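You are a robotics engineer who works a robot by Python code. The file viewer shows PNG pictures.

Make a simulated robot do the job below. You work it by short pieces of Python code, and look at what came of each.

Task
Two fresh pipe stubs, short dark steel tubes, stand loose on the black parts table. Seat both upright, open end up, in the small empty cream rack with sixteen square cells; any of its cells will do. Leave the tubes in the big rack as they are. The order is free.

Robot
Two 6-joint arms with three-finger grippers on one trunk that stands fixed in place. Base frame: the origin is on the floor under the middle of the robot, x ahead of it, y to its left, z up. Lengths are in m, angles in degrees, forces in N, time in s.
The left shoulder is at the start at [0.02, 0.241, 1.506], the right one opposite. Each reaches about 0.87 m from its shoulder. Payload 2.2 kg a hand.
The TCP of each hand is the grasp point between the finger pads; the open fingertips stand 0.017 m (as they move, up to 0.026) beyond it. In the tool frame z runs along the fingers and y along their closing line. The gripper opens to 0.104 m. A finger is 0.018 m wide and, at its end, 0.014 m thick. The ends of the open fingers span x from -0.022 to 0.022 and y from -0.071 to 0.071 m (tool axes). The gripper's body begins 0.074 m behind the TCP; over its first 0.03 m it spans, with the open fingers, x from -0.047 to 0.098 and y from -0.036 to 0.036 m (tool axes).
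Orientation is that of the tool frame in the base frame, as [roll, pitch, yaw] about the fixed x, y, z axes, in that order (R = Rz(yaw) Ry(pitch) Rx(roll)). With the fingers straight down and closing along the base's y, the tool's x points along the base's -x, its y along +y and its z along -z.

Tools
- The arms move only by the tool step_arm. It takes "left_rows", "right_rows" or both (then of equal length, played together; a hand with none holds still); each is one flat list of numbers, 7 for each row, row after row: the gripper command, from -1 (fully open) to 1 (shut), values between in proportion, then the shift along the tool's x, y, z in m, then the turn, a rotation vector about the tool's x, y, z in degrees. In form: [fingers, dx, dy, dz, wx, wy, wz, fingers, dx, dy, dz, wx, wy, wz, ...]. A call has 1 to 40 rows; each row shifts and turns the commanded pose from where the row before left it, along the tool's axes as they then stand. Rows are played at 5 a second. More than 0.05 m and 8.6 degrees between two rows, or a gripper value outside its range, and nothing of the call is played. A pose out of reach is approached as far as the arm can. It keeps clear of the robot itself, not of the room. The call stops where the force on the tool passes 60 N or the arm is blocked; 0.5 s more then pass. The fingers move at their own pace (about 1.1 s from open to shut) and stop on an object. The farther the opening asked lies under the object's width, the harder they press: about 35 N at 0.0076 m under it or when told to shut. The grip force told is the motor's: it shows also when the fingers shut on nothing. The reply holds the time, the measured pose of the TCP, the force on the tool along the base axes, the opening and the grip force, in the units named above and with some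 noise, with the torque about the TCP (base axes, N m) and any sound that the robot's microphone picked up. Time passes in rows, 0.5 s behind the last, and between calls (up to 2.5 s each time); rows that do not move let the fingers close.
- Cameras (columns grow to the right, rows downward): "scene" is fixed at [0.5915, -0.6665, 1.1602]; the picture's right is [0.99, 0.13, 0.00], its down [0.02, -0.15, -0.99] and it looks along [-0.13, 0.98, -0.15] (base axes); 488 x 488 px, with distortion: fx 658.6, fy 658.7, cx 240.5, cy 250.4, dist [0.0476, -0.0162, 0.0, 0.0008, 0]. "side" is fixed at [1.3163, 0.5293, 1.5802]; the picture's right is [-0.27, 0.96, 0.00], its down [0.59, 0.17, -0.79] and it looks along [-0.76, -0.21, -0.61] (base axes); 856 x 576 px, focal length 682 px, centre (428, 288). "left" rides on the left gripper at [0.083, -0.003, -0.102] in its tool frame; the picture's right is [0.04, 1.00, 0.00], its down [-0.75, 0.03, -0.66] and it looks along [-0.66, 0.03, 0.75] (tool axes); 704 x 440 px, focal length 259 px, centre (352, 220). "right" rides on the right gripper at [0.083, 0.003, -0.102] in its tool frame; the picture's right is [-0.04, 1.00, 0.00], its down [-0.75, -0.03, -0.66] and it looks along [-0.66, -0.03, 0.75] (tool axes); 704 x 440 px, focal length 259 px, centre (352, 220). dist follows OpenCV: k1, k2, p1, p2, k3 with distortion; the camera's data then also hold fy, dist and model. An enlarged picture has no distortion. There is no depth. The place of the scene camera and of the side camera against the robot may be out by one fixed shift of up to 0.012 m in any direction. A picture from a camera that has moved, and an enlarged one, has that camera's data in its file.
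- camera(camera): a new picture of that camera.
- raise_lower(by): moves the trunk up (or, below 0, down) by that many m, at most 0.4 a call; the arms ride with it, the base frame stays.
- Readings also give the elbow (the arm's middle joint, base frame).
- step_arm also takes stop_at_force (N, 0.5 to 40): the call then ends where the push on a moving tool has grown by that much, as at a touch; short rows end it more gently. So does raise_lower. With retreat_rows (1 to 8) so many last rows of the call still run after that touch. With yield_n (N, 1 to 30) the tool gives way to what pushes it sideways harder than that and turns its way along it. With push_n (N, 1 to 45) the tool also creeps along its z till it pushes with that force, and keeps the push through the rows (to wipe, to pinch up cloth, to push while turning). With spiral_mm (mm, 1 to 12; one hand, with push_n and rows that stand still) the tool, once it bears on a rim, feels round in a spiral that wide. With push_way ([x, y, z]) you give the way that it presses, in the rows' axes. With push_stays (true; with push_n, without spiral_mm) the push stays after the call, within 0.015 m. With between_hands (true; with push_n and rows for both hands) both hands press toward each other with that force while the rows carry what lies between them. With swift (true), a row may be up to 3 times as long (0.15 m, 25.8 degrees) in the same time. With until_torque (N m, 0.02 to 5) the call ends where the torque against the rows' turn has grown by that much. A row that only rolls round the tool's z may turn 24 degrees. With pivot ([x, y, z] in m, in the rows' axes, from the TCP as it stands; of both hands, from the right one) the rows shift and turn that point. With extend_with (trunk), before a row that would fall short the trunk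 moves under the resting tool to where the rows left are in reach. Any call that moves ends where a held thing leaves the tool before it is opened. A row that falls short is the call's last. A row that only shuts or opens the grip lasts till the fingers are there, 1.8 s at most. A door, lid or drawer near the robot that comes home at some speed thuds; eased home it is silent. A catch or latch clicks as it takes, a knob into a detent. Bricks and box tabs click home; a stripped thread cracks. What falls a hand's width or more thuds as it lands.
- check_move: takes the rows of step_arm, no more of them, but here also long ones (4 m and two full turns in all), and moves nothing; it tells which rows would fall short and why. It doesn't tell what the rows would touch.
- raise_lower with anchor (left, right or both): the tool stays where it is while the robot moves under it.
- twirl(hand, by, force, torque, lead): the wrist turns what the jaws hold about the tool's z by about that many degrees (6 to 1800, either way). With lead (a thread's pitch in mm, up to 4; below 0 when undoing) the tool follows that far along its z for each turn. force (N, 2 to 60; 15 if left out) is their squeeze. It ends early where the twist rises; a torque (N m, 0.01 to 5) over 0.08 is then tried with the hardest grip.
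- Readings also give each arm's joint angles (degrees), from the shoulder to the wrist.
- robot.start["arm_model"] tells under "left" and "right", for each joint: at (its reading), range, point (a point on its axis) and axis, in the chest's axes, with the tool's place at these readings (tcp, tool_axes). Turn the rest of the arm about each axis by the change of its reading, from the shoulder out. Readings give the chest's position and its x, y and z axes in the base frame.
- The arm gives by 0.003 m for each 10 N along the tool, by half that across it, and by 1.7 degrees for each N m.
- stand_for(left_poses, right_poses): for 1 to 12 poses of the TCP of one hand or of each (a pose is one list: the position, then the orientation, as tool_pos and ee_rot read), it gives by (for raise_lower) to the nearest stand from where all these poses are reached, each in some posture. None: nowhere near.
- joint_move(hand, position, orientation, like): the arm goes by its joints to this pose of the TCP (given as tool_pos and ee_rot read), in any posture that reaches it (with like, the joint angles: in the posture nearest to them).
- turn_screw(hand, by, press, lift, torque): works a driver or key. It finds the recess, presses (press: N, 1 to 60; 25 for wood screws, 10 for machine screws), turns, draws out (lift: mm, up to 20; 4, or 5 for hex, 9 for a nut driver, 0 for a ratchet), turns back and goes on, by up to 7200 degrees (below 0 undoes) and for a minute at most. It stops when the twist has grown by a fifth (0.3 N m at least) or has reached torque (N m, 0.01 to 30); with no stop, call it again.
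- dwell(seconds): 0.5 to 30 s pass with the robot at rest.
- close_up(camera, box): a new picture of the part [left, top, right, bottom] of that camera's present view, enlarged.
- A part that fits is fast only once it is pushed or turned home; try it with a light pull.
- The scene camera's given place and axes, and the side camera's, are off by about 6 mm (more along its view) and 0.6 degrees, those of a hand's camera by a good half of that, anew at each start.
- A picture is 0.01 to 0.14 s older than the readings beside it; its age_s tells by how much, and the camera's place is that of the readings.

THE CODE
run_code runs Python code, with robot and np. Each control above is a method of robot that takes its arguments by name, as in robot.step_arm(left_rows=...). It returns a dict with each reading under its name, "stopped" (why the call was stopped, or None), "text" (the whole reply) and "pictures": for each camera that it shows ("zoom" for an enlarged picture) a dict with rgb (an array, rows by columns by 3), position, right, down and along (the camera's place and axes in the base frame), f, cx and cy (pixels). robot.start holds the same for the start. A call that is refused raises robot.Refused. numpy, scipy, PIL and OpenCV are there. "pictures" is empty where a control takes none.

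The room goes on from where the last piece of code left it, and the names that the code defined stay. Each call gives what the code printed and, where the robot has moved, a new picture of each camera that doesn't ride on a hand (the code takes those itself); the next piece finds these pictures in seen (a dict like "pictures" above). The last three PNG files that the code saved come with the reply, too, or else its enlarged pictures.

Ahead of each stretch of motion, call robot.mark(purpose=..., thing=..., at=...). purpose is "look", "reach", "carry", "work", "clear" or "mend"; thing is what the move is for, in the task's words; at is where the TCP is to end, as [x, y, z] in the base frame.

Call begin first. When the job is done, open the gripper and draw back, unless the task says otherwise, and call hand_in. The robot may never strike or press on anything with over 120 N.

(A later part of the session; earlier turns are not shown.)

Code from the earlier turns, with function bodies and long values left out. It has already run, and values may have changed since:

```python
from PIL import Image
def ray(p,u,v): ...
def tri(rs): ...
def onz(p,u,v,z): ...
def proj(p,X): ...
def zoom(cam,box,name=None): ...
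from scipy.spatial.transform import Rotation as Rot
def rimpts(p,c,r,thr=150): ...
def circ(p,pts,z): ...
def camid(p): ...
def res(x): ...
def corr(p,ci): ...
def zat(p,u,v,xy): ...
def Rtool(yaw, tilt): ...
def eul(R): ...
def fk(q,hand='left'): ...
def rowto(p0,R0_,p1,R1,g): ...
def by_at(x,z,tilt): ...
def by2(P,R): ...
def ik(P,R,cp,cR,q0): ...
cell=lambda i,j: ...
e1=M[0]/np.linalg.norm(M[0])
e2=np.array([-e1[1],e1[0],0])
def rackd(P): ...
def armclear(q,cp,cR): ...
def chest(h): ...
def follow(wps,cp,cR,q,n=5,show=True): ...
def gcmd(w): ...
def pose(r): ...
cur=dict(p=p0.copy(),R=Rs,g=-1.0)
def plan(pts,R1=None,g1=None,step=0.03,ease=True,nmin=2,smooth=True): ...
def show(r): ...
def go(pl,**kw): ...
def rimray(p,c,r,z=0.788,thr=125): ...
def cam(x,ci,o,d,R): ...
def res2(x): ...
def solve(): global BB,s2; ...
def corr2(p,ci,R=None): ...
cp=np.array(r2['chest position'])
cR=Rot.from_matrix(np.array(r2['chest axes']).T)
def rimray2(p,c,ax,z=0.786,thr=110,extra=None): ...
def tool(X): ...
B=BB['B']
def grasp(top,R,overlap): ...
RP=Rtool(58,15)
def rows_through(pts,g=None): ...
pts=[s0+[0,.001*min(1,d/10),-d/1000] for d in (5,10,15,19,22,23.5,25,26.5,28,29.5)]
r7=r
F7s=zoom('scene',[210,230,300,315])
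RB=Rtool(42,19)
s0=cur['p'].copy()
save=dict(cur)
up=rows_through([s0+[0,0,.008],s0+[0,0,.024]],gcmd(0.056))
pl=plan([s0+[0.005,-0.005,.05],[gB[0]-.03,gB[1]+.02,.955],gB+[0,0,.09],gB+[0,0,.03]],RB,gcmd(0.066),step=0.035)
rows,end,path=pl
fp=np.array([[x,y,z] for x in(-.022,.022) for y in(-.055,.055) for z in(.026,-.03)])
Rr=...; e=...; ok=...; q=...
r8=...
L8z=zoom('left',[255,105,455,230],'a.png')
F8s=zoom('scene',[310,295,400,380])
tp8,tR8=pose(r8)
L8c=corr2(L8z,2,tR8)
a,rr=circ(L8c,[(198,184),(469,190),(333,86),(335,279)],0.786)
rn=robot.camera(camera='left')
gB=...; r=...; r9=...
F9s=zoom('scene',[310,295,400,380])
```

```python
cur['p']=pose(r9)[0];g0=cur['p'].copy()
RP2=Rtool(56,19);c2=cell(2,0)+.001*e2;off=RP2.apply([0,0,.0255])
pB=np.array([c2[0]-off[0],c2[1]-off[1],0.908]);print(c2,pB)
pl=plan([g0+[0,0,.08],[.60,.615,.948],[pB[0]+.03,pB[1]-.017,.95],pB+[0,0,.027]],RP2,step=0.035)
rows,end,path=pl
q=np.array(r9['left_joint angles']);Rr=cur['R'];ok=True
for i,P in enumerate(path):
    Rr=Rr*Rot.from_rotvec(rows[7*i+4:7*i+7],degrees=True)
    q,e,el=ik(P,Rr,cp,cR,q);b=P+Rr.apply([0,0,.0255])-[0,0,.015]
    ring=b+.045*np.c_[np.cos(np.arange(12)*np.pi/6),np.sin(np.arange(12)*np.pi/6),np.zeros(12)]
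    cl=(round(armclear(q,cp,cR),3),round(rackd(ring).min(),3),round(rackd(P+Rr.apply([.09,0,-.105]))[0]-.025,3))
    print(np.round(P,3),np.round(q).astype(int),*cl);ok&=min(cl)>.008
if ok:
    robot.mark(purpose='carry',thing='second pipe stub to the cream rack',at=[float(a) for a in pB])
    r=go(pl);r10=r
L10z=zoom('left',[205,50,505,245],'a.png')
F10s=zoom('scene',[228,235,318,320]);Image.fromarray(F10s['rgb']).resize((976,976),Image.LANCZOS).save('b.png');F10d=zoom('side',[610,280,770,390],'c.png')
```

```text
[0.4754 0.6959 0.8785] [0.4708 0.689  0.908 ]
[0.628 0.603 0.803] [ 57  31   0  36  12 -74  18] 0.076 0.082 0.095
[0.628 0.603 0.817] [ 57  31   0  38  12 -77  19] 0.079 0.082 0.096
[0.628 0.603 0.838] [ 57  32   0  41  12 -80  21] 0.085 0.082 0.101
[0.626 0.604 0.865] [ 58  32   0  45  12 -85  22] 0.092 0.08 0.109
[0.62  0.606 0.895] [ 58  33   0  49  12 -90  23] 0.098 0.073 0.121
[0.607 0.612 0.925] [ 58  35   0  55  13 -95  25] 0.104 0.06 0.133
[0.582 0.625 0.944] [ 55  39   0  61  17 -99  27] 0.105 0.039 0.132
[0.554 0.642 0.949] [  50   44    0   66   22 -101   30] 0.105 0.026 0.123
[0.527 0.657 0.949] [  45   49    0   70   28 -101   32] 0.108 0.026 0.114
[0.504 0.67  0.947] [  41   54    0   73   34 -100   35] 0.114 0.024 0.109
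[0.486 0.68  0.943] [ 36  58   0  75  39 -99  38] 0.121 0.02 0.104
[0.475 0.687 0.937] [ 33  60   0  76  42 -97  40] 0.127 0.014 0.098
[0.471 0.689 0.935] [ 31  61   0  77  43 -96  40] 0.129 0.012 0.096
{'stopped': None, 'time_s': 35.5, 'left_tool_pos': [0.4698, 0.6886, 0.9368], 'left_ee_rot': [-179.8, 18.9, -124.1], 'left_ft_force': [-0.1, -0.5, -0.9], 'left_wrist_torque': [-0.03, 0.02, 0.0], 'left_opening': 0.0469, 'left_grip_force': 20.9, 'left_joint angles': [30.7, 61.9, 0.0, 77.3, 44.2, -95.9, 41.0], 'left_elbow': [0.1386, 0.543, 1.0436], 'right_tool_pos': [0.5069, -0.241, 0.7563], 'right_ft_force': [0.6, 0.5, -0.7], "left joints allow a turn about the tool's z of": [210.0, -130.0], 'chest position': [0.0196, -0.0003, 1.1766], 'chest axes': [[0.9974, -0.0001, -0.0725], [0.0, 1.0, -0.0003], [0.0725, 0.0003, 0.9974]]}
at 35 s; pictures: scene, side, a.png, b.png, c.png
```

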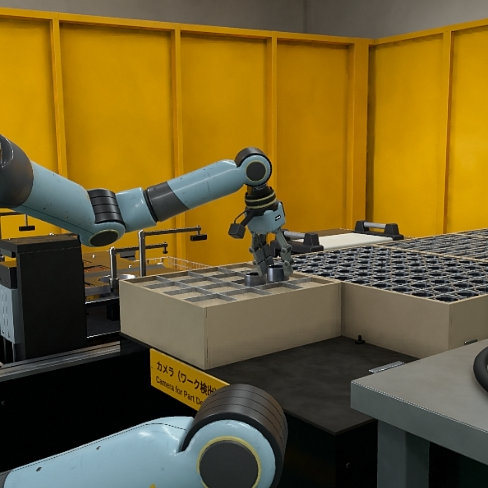

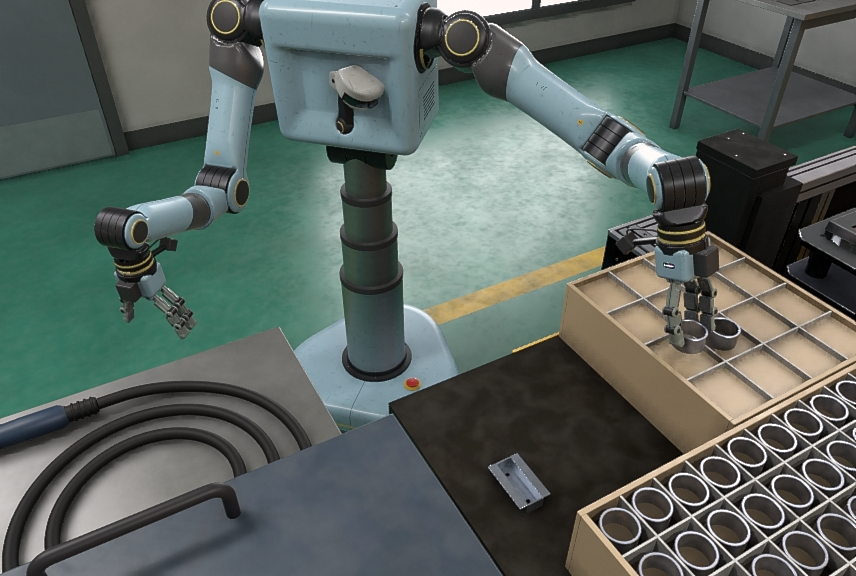

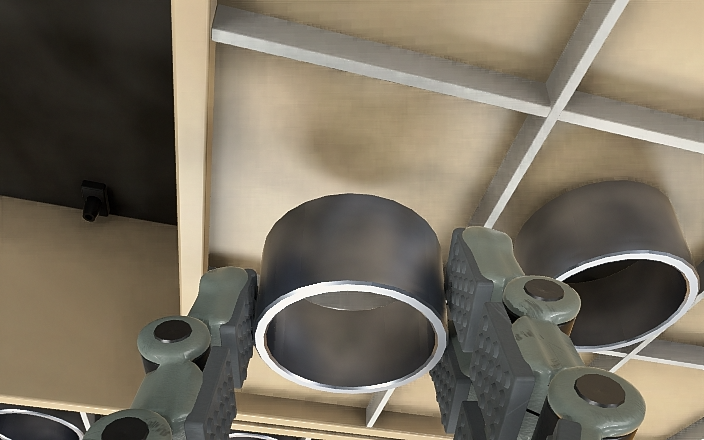

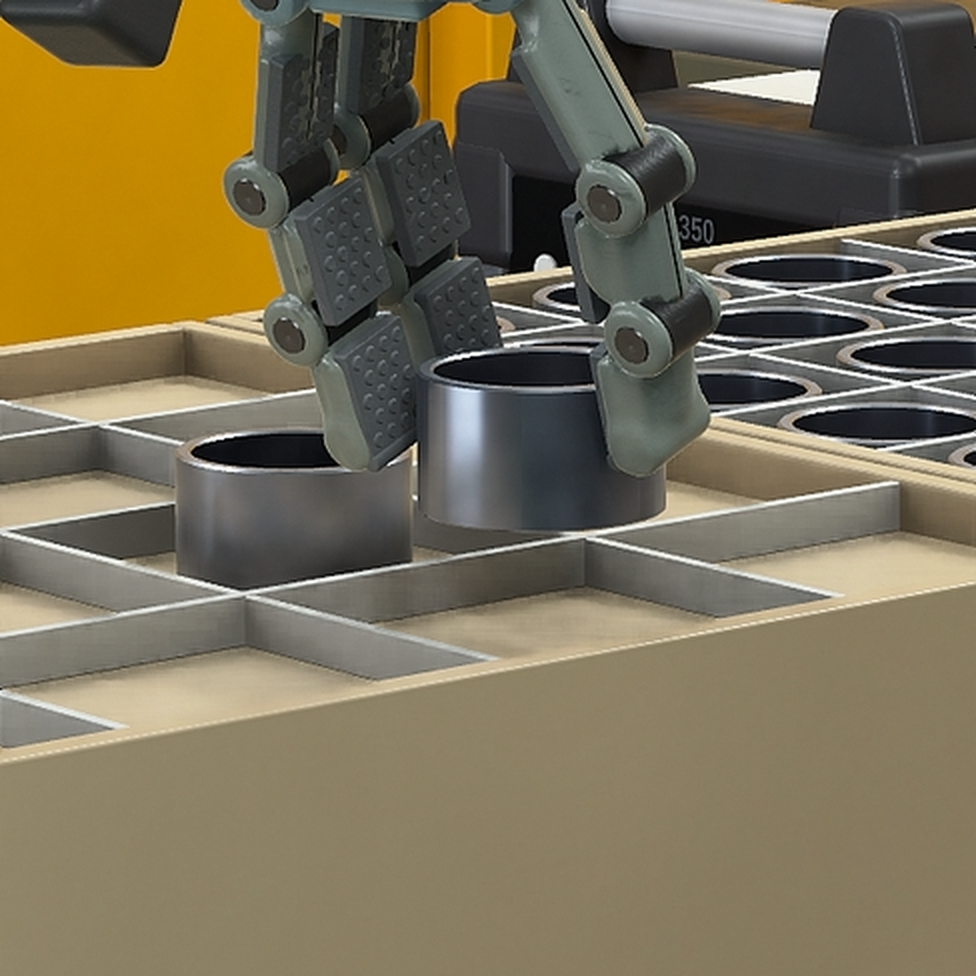

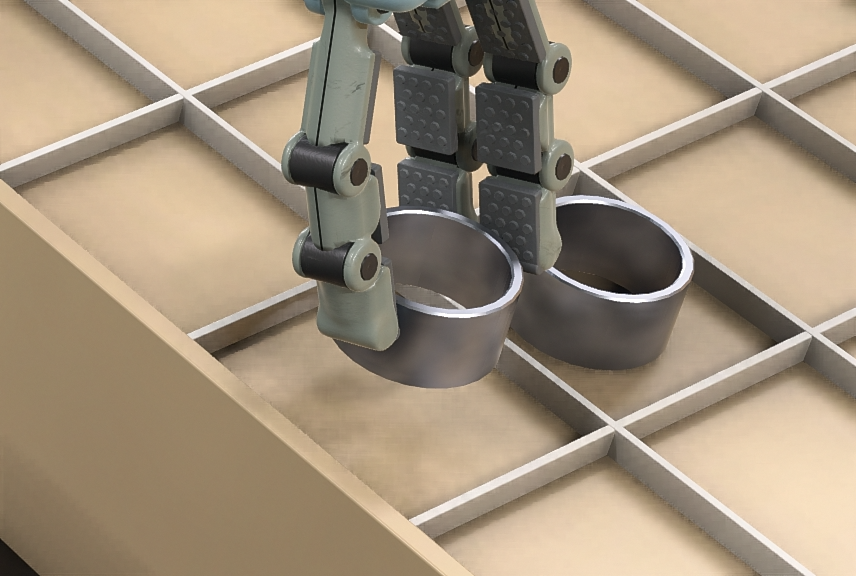

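```python
tp10,tR10=pose(r10);Lc=corr2(L10z,2,tR10)
k1=onz(Lc,555,113,.8785);k0=onz(Lc,212,37,.8785)
a,_=circ(Lc,[(254,339),(449,342),(351,281),(350,393)],tp10[2]-.0122)
st=np.r_[a[:2],.8785];print(k0,k1,a,'gaps',(st-k0)@e2,(k1-st)@e2,(st-k0)@e1)
dy=((k1+k0)/2-st)@e2+.0005
print(dy)
if abs(dy)<.005:
    s0=cur['p'].copy()
    pts=[s0+e2*dy*min(1,d/10)+[0,0,-d/1000] for d in (5,10,15,20,23,24.5,26,27.5,29,30.5,32)]
    r=go(rows_through(pts),stop_at_force=3);r11=r
L11z=zoom('left',[205,50,505,245],'a.png')
F11s=zoom('scene',[228,235,318,320]);Image.fromarray(F11s['rgb']).resize((976,976),Image.LANCZOS).save('b.png');F11d=zoom('side',[610,280,770,390],'c.png')
```

```text
[0.4759 0.6378 0.8785] [0.4181 0.6941 0.8785] [0.4756 0.696  0.024 ] gaps 0.04149346515506697 0.0392049634938219 0.04075486503804977
-0.0006442508306225578
{'stopped': "stopped in row 11 (left hand): the force on the tool changed by as much as was asked; the commanded pose now lies on the row's line, as far along as the tool got", 'time_s': 38.2, 'left_tool_pos': [0.4698, 0.6894, 0.9077], 'left_ee_rot': [-179.8, 19.1, -124.1], 'left_ft_force': [0.5, -0.3, -1.6], 'left_wrist_torque': [-0.01, 0.0, -0.04], 'left_opening': 0.0469, 'left_grip_force': 20.5, 'left_joint angles': [28.3, 60.6, 0.0, 76.2, 43.5, -92.7, 41.1], 'left_elbow': [0.1328, 0.5421, 1.0355], 'right_tool_pos': [0.5068, -0.241, 0.7562], 'right_ft_force': [0.2, 0.2, -0.7], "left joints allow a turn about the tool's z of": [210.0, -130.0], 'chest position': [0.0195, -0.0003, 1.1766], 'chest axes': [[0.9974, 0.0, -0.0725], [0.0, 1.0, -0.0002], [0.0725, 0.0002, 0.9974]]}
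>> stopped in row 11 (left hand): the force on the tool changed by as much as was asked; the commanded pose now lies on the row's line, as far along as the tool got
at 38 s; pictures: scene, side, a.png, b.png, c.png
```

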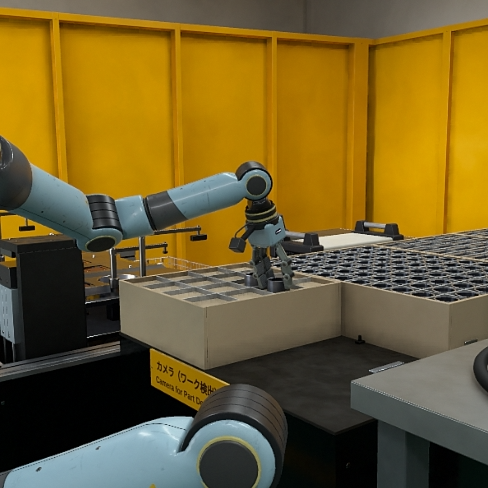

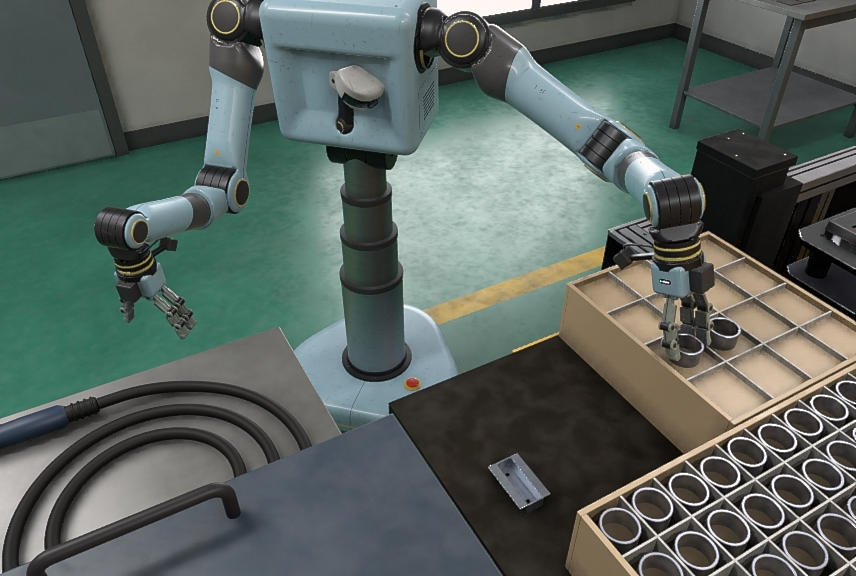

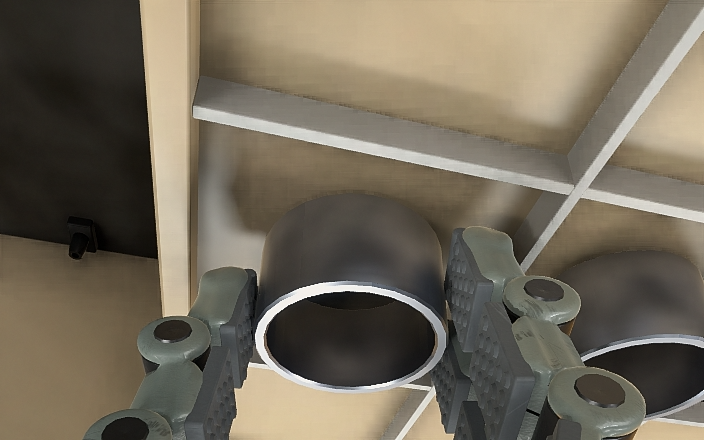

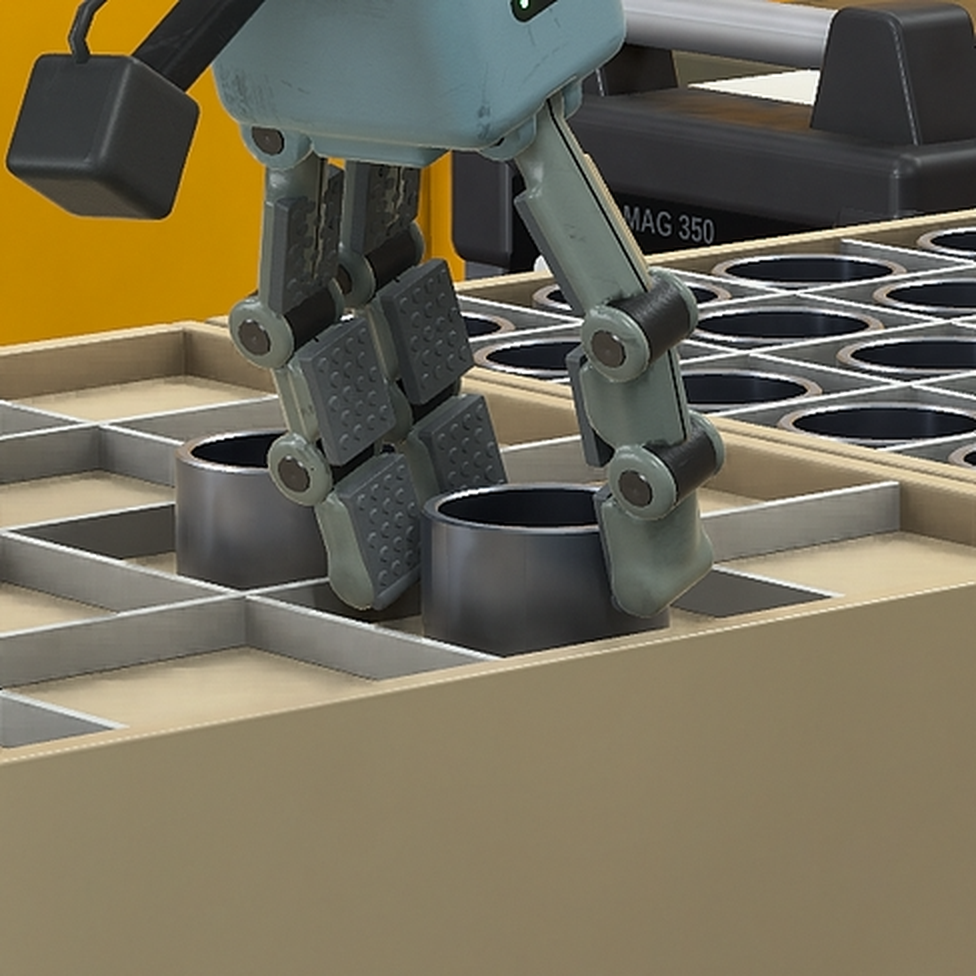

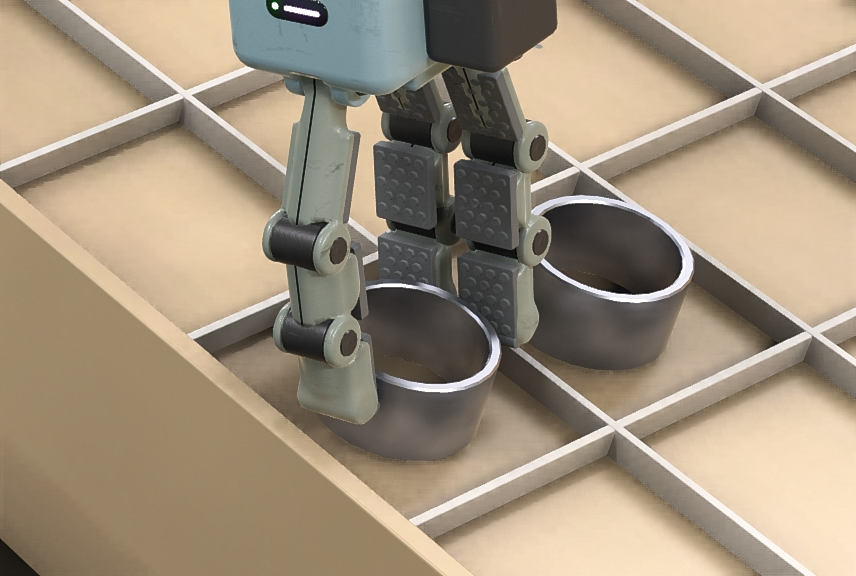

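```python
cur['R']=RP2;s0=cur['p'].copy();save=dict(cur)
up=rows_through([s0+[0,0,.008],s0+[0,0,.022],s0+[0,0,.04],s0+[0,0,.06]],gcmd(0.056));cur.update(up[1])
up2=rows_through([s0+[0,-.003,.08],s0+[0,-.008,.096],s0+[0,-.013,.107],s0+[0,-.015,.112]],-1.0);cur.update(save)
rows=[gcmd(0.056),0,0,0,0,0,0]+up[0]+up2[0]
robot.mark(purpose='clear',thing='second pipe stub',at=[float(a) for a in up2[1]['p']])
r=go((rows,up2[1],None));r12=r
E1=zoom('left',[250,40,500,200],'a.png')
E2=zoom('scene',[228,245,308,315]);Image.fromarray(E2['rgb']).resize((976,976),Image.LANCZOS).save('b.png');E3=zoom('side',[625,285,785,395],'c.png')
```

```text
{'stopped': None, 'time_s': 40.5, 'left_tool_pos': [0.4708, 0.6724, 1.021], 'left_ee_rot': [-179.7, 19.1, -124.1], 'left_ft_force': [0.4, -0.5, 0.4], 'left_wrist_torque': [0.04, -0.01, -0.02], 'left_opening': 0.1039, 'left_grip_force': 0.1, 'left_joint angles': [42.1, 61.5, 0.0, 80.3, 41.6, -108.7, 39.6], 'left_elbow': [0.1624, 0.5433, 1.0655], 'right_tool_pos': [0.5068, -0.241, 0.7562], 'right_ft_force': [-0.7, 0.2, 0.1], "left joints allow a turn about the tool's z of": [210.0, -130.0], 'chest position': [0.0195, -0.0005, 1.1766], 'chest axes': [[0.9974, 0.0, -0.0724], [0.0, 1.0, -0.0001], [0.0724, 0.0001, 0.9974]]}
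at 41 s; pictures: scene, side, a.png, b.png, c.png
```

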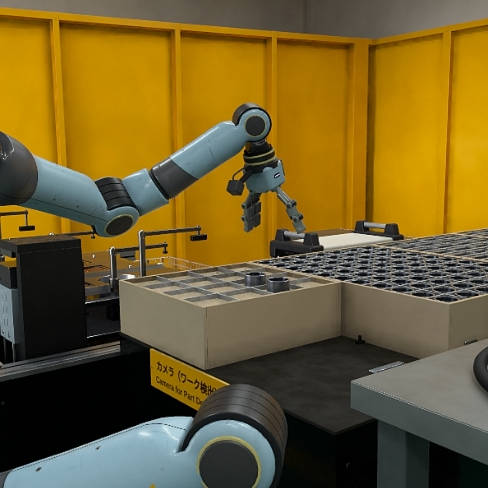

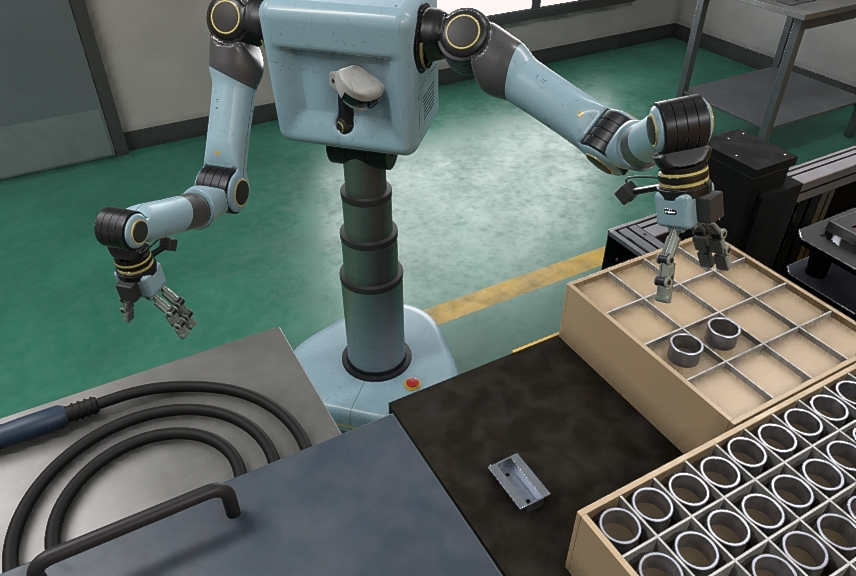

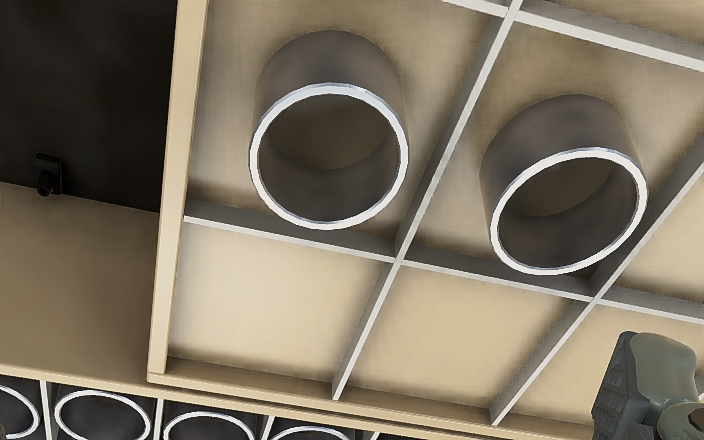

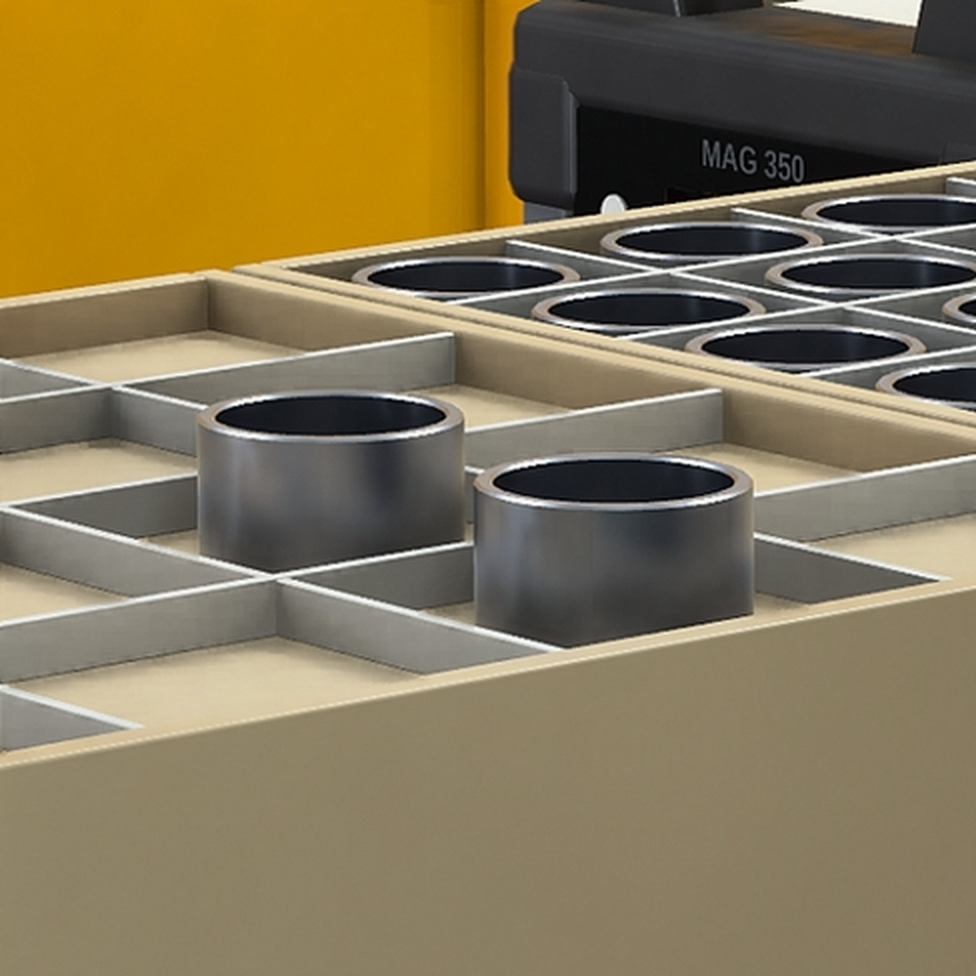

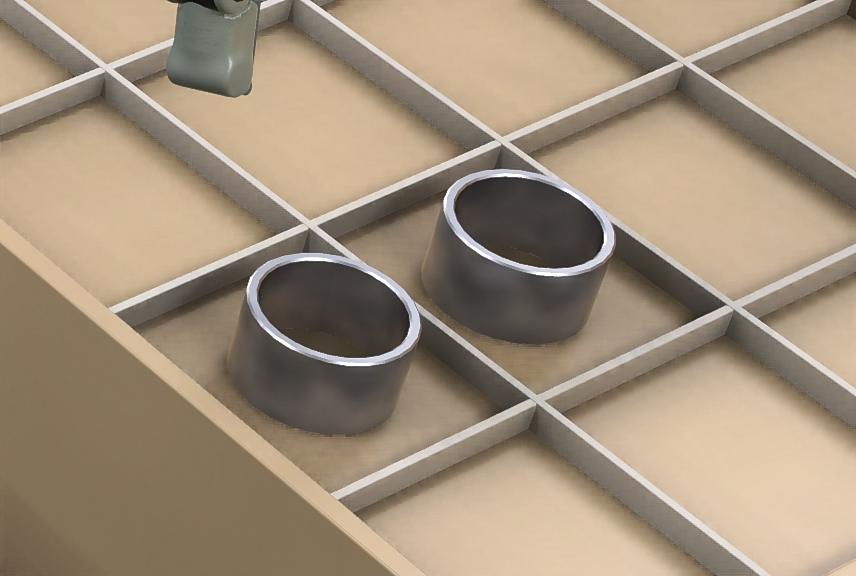

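Request:
hand_in()

```text
Handed in.
```

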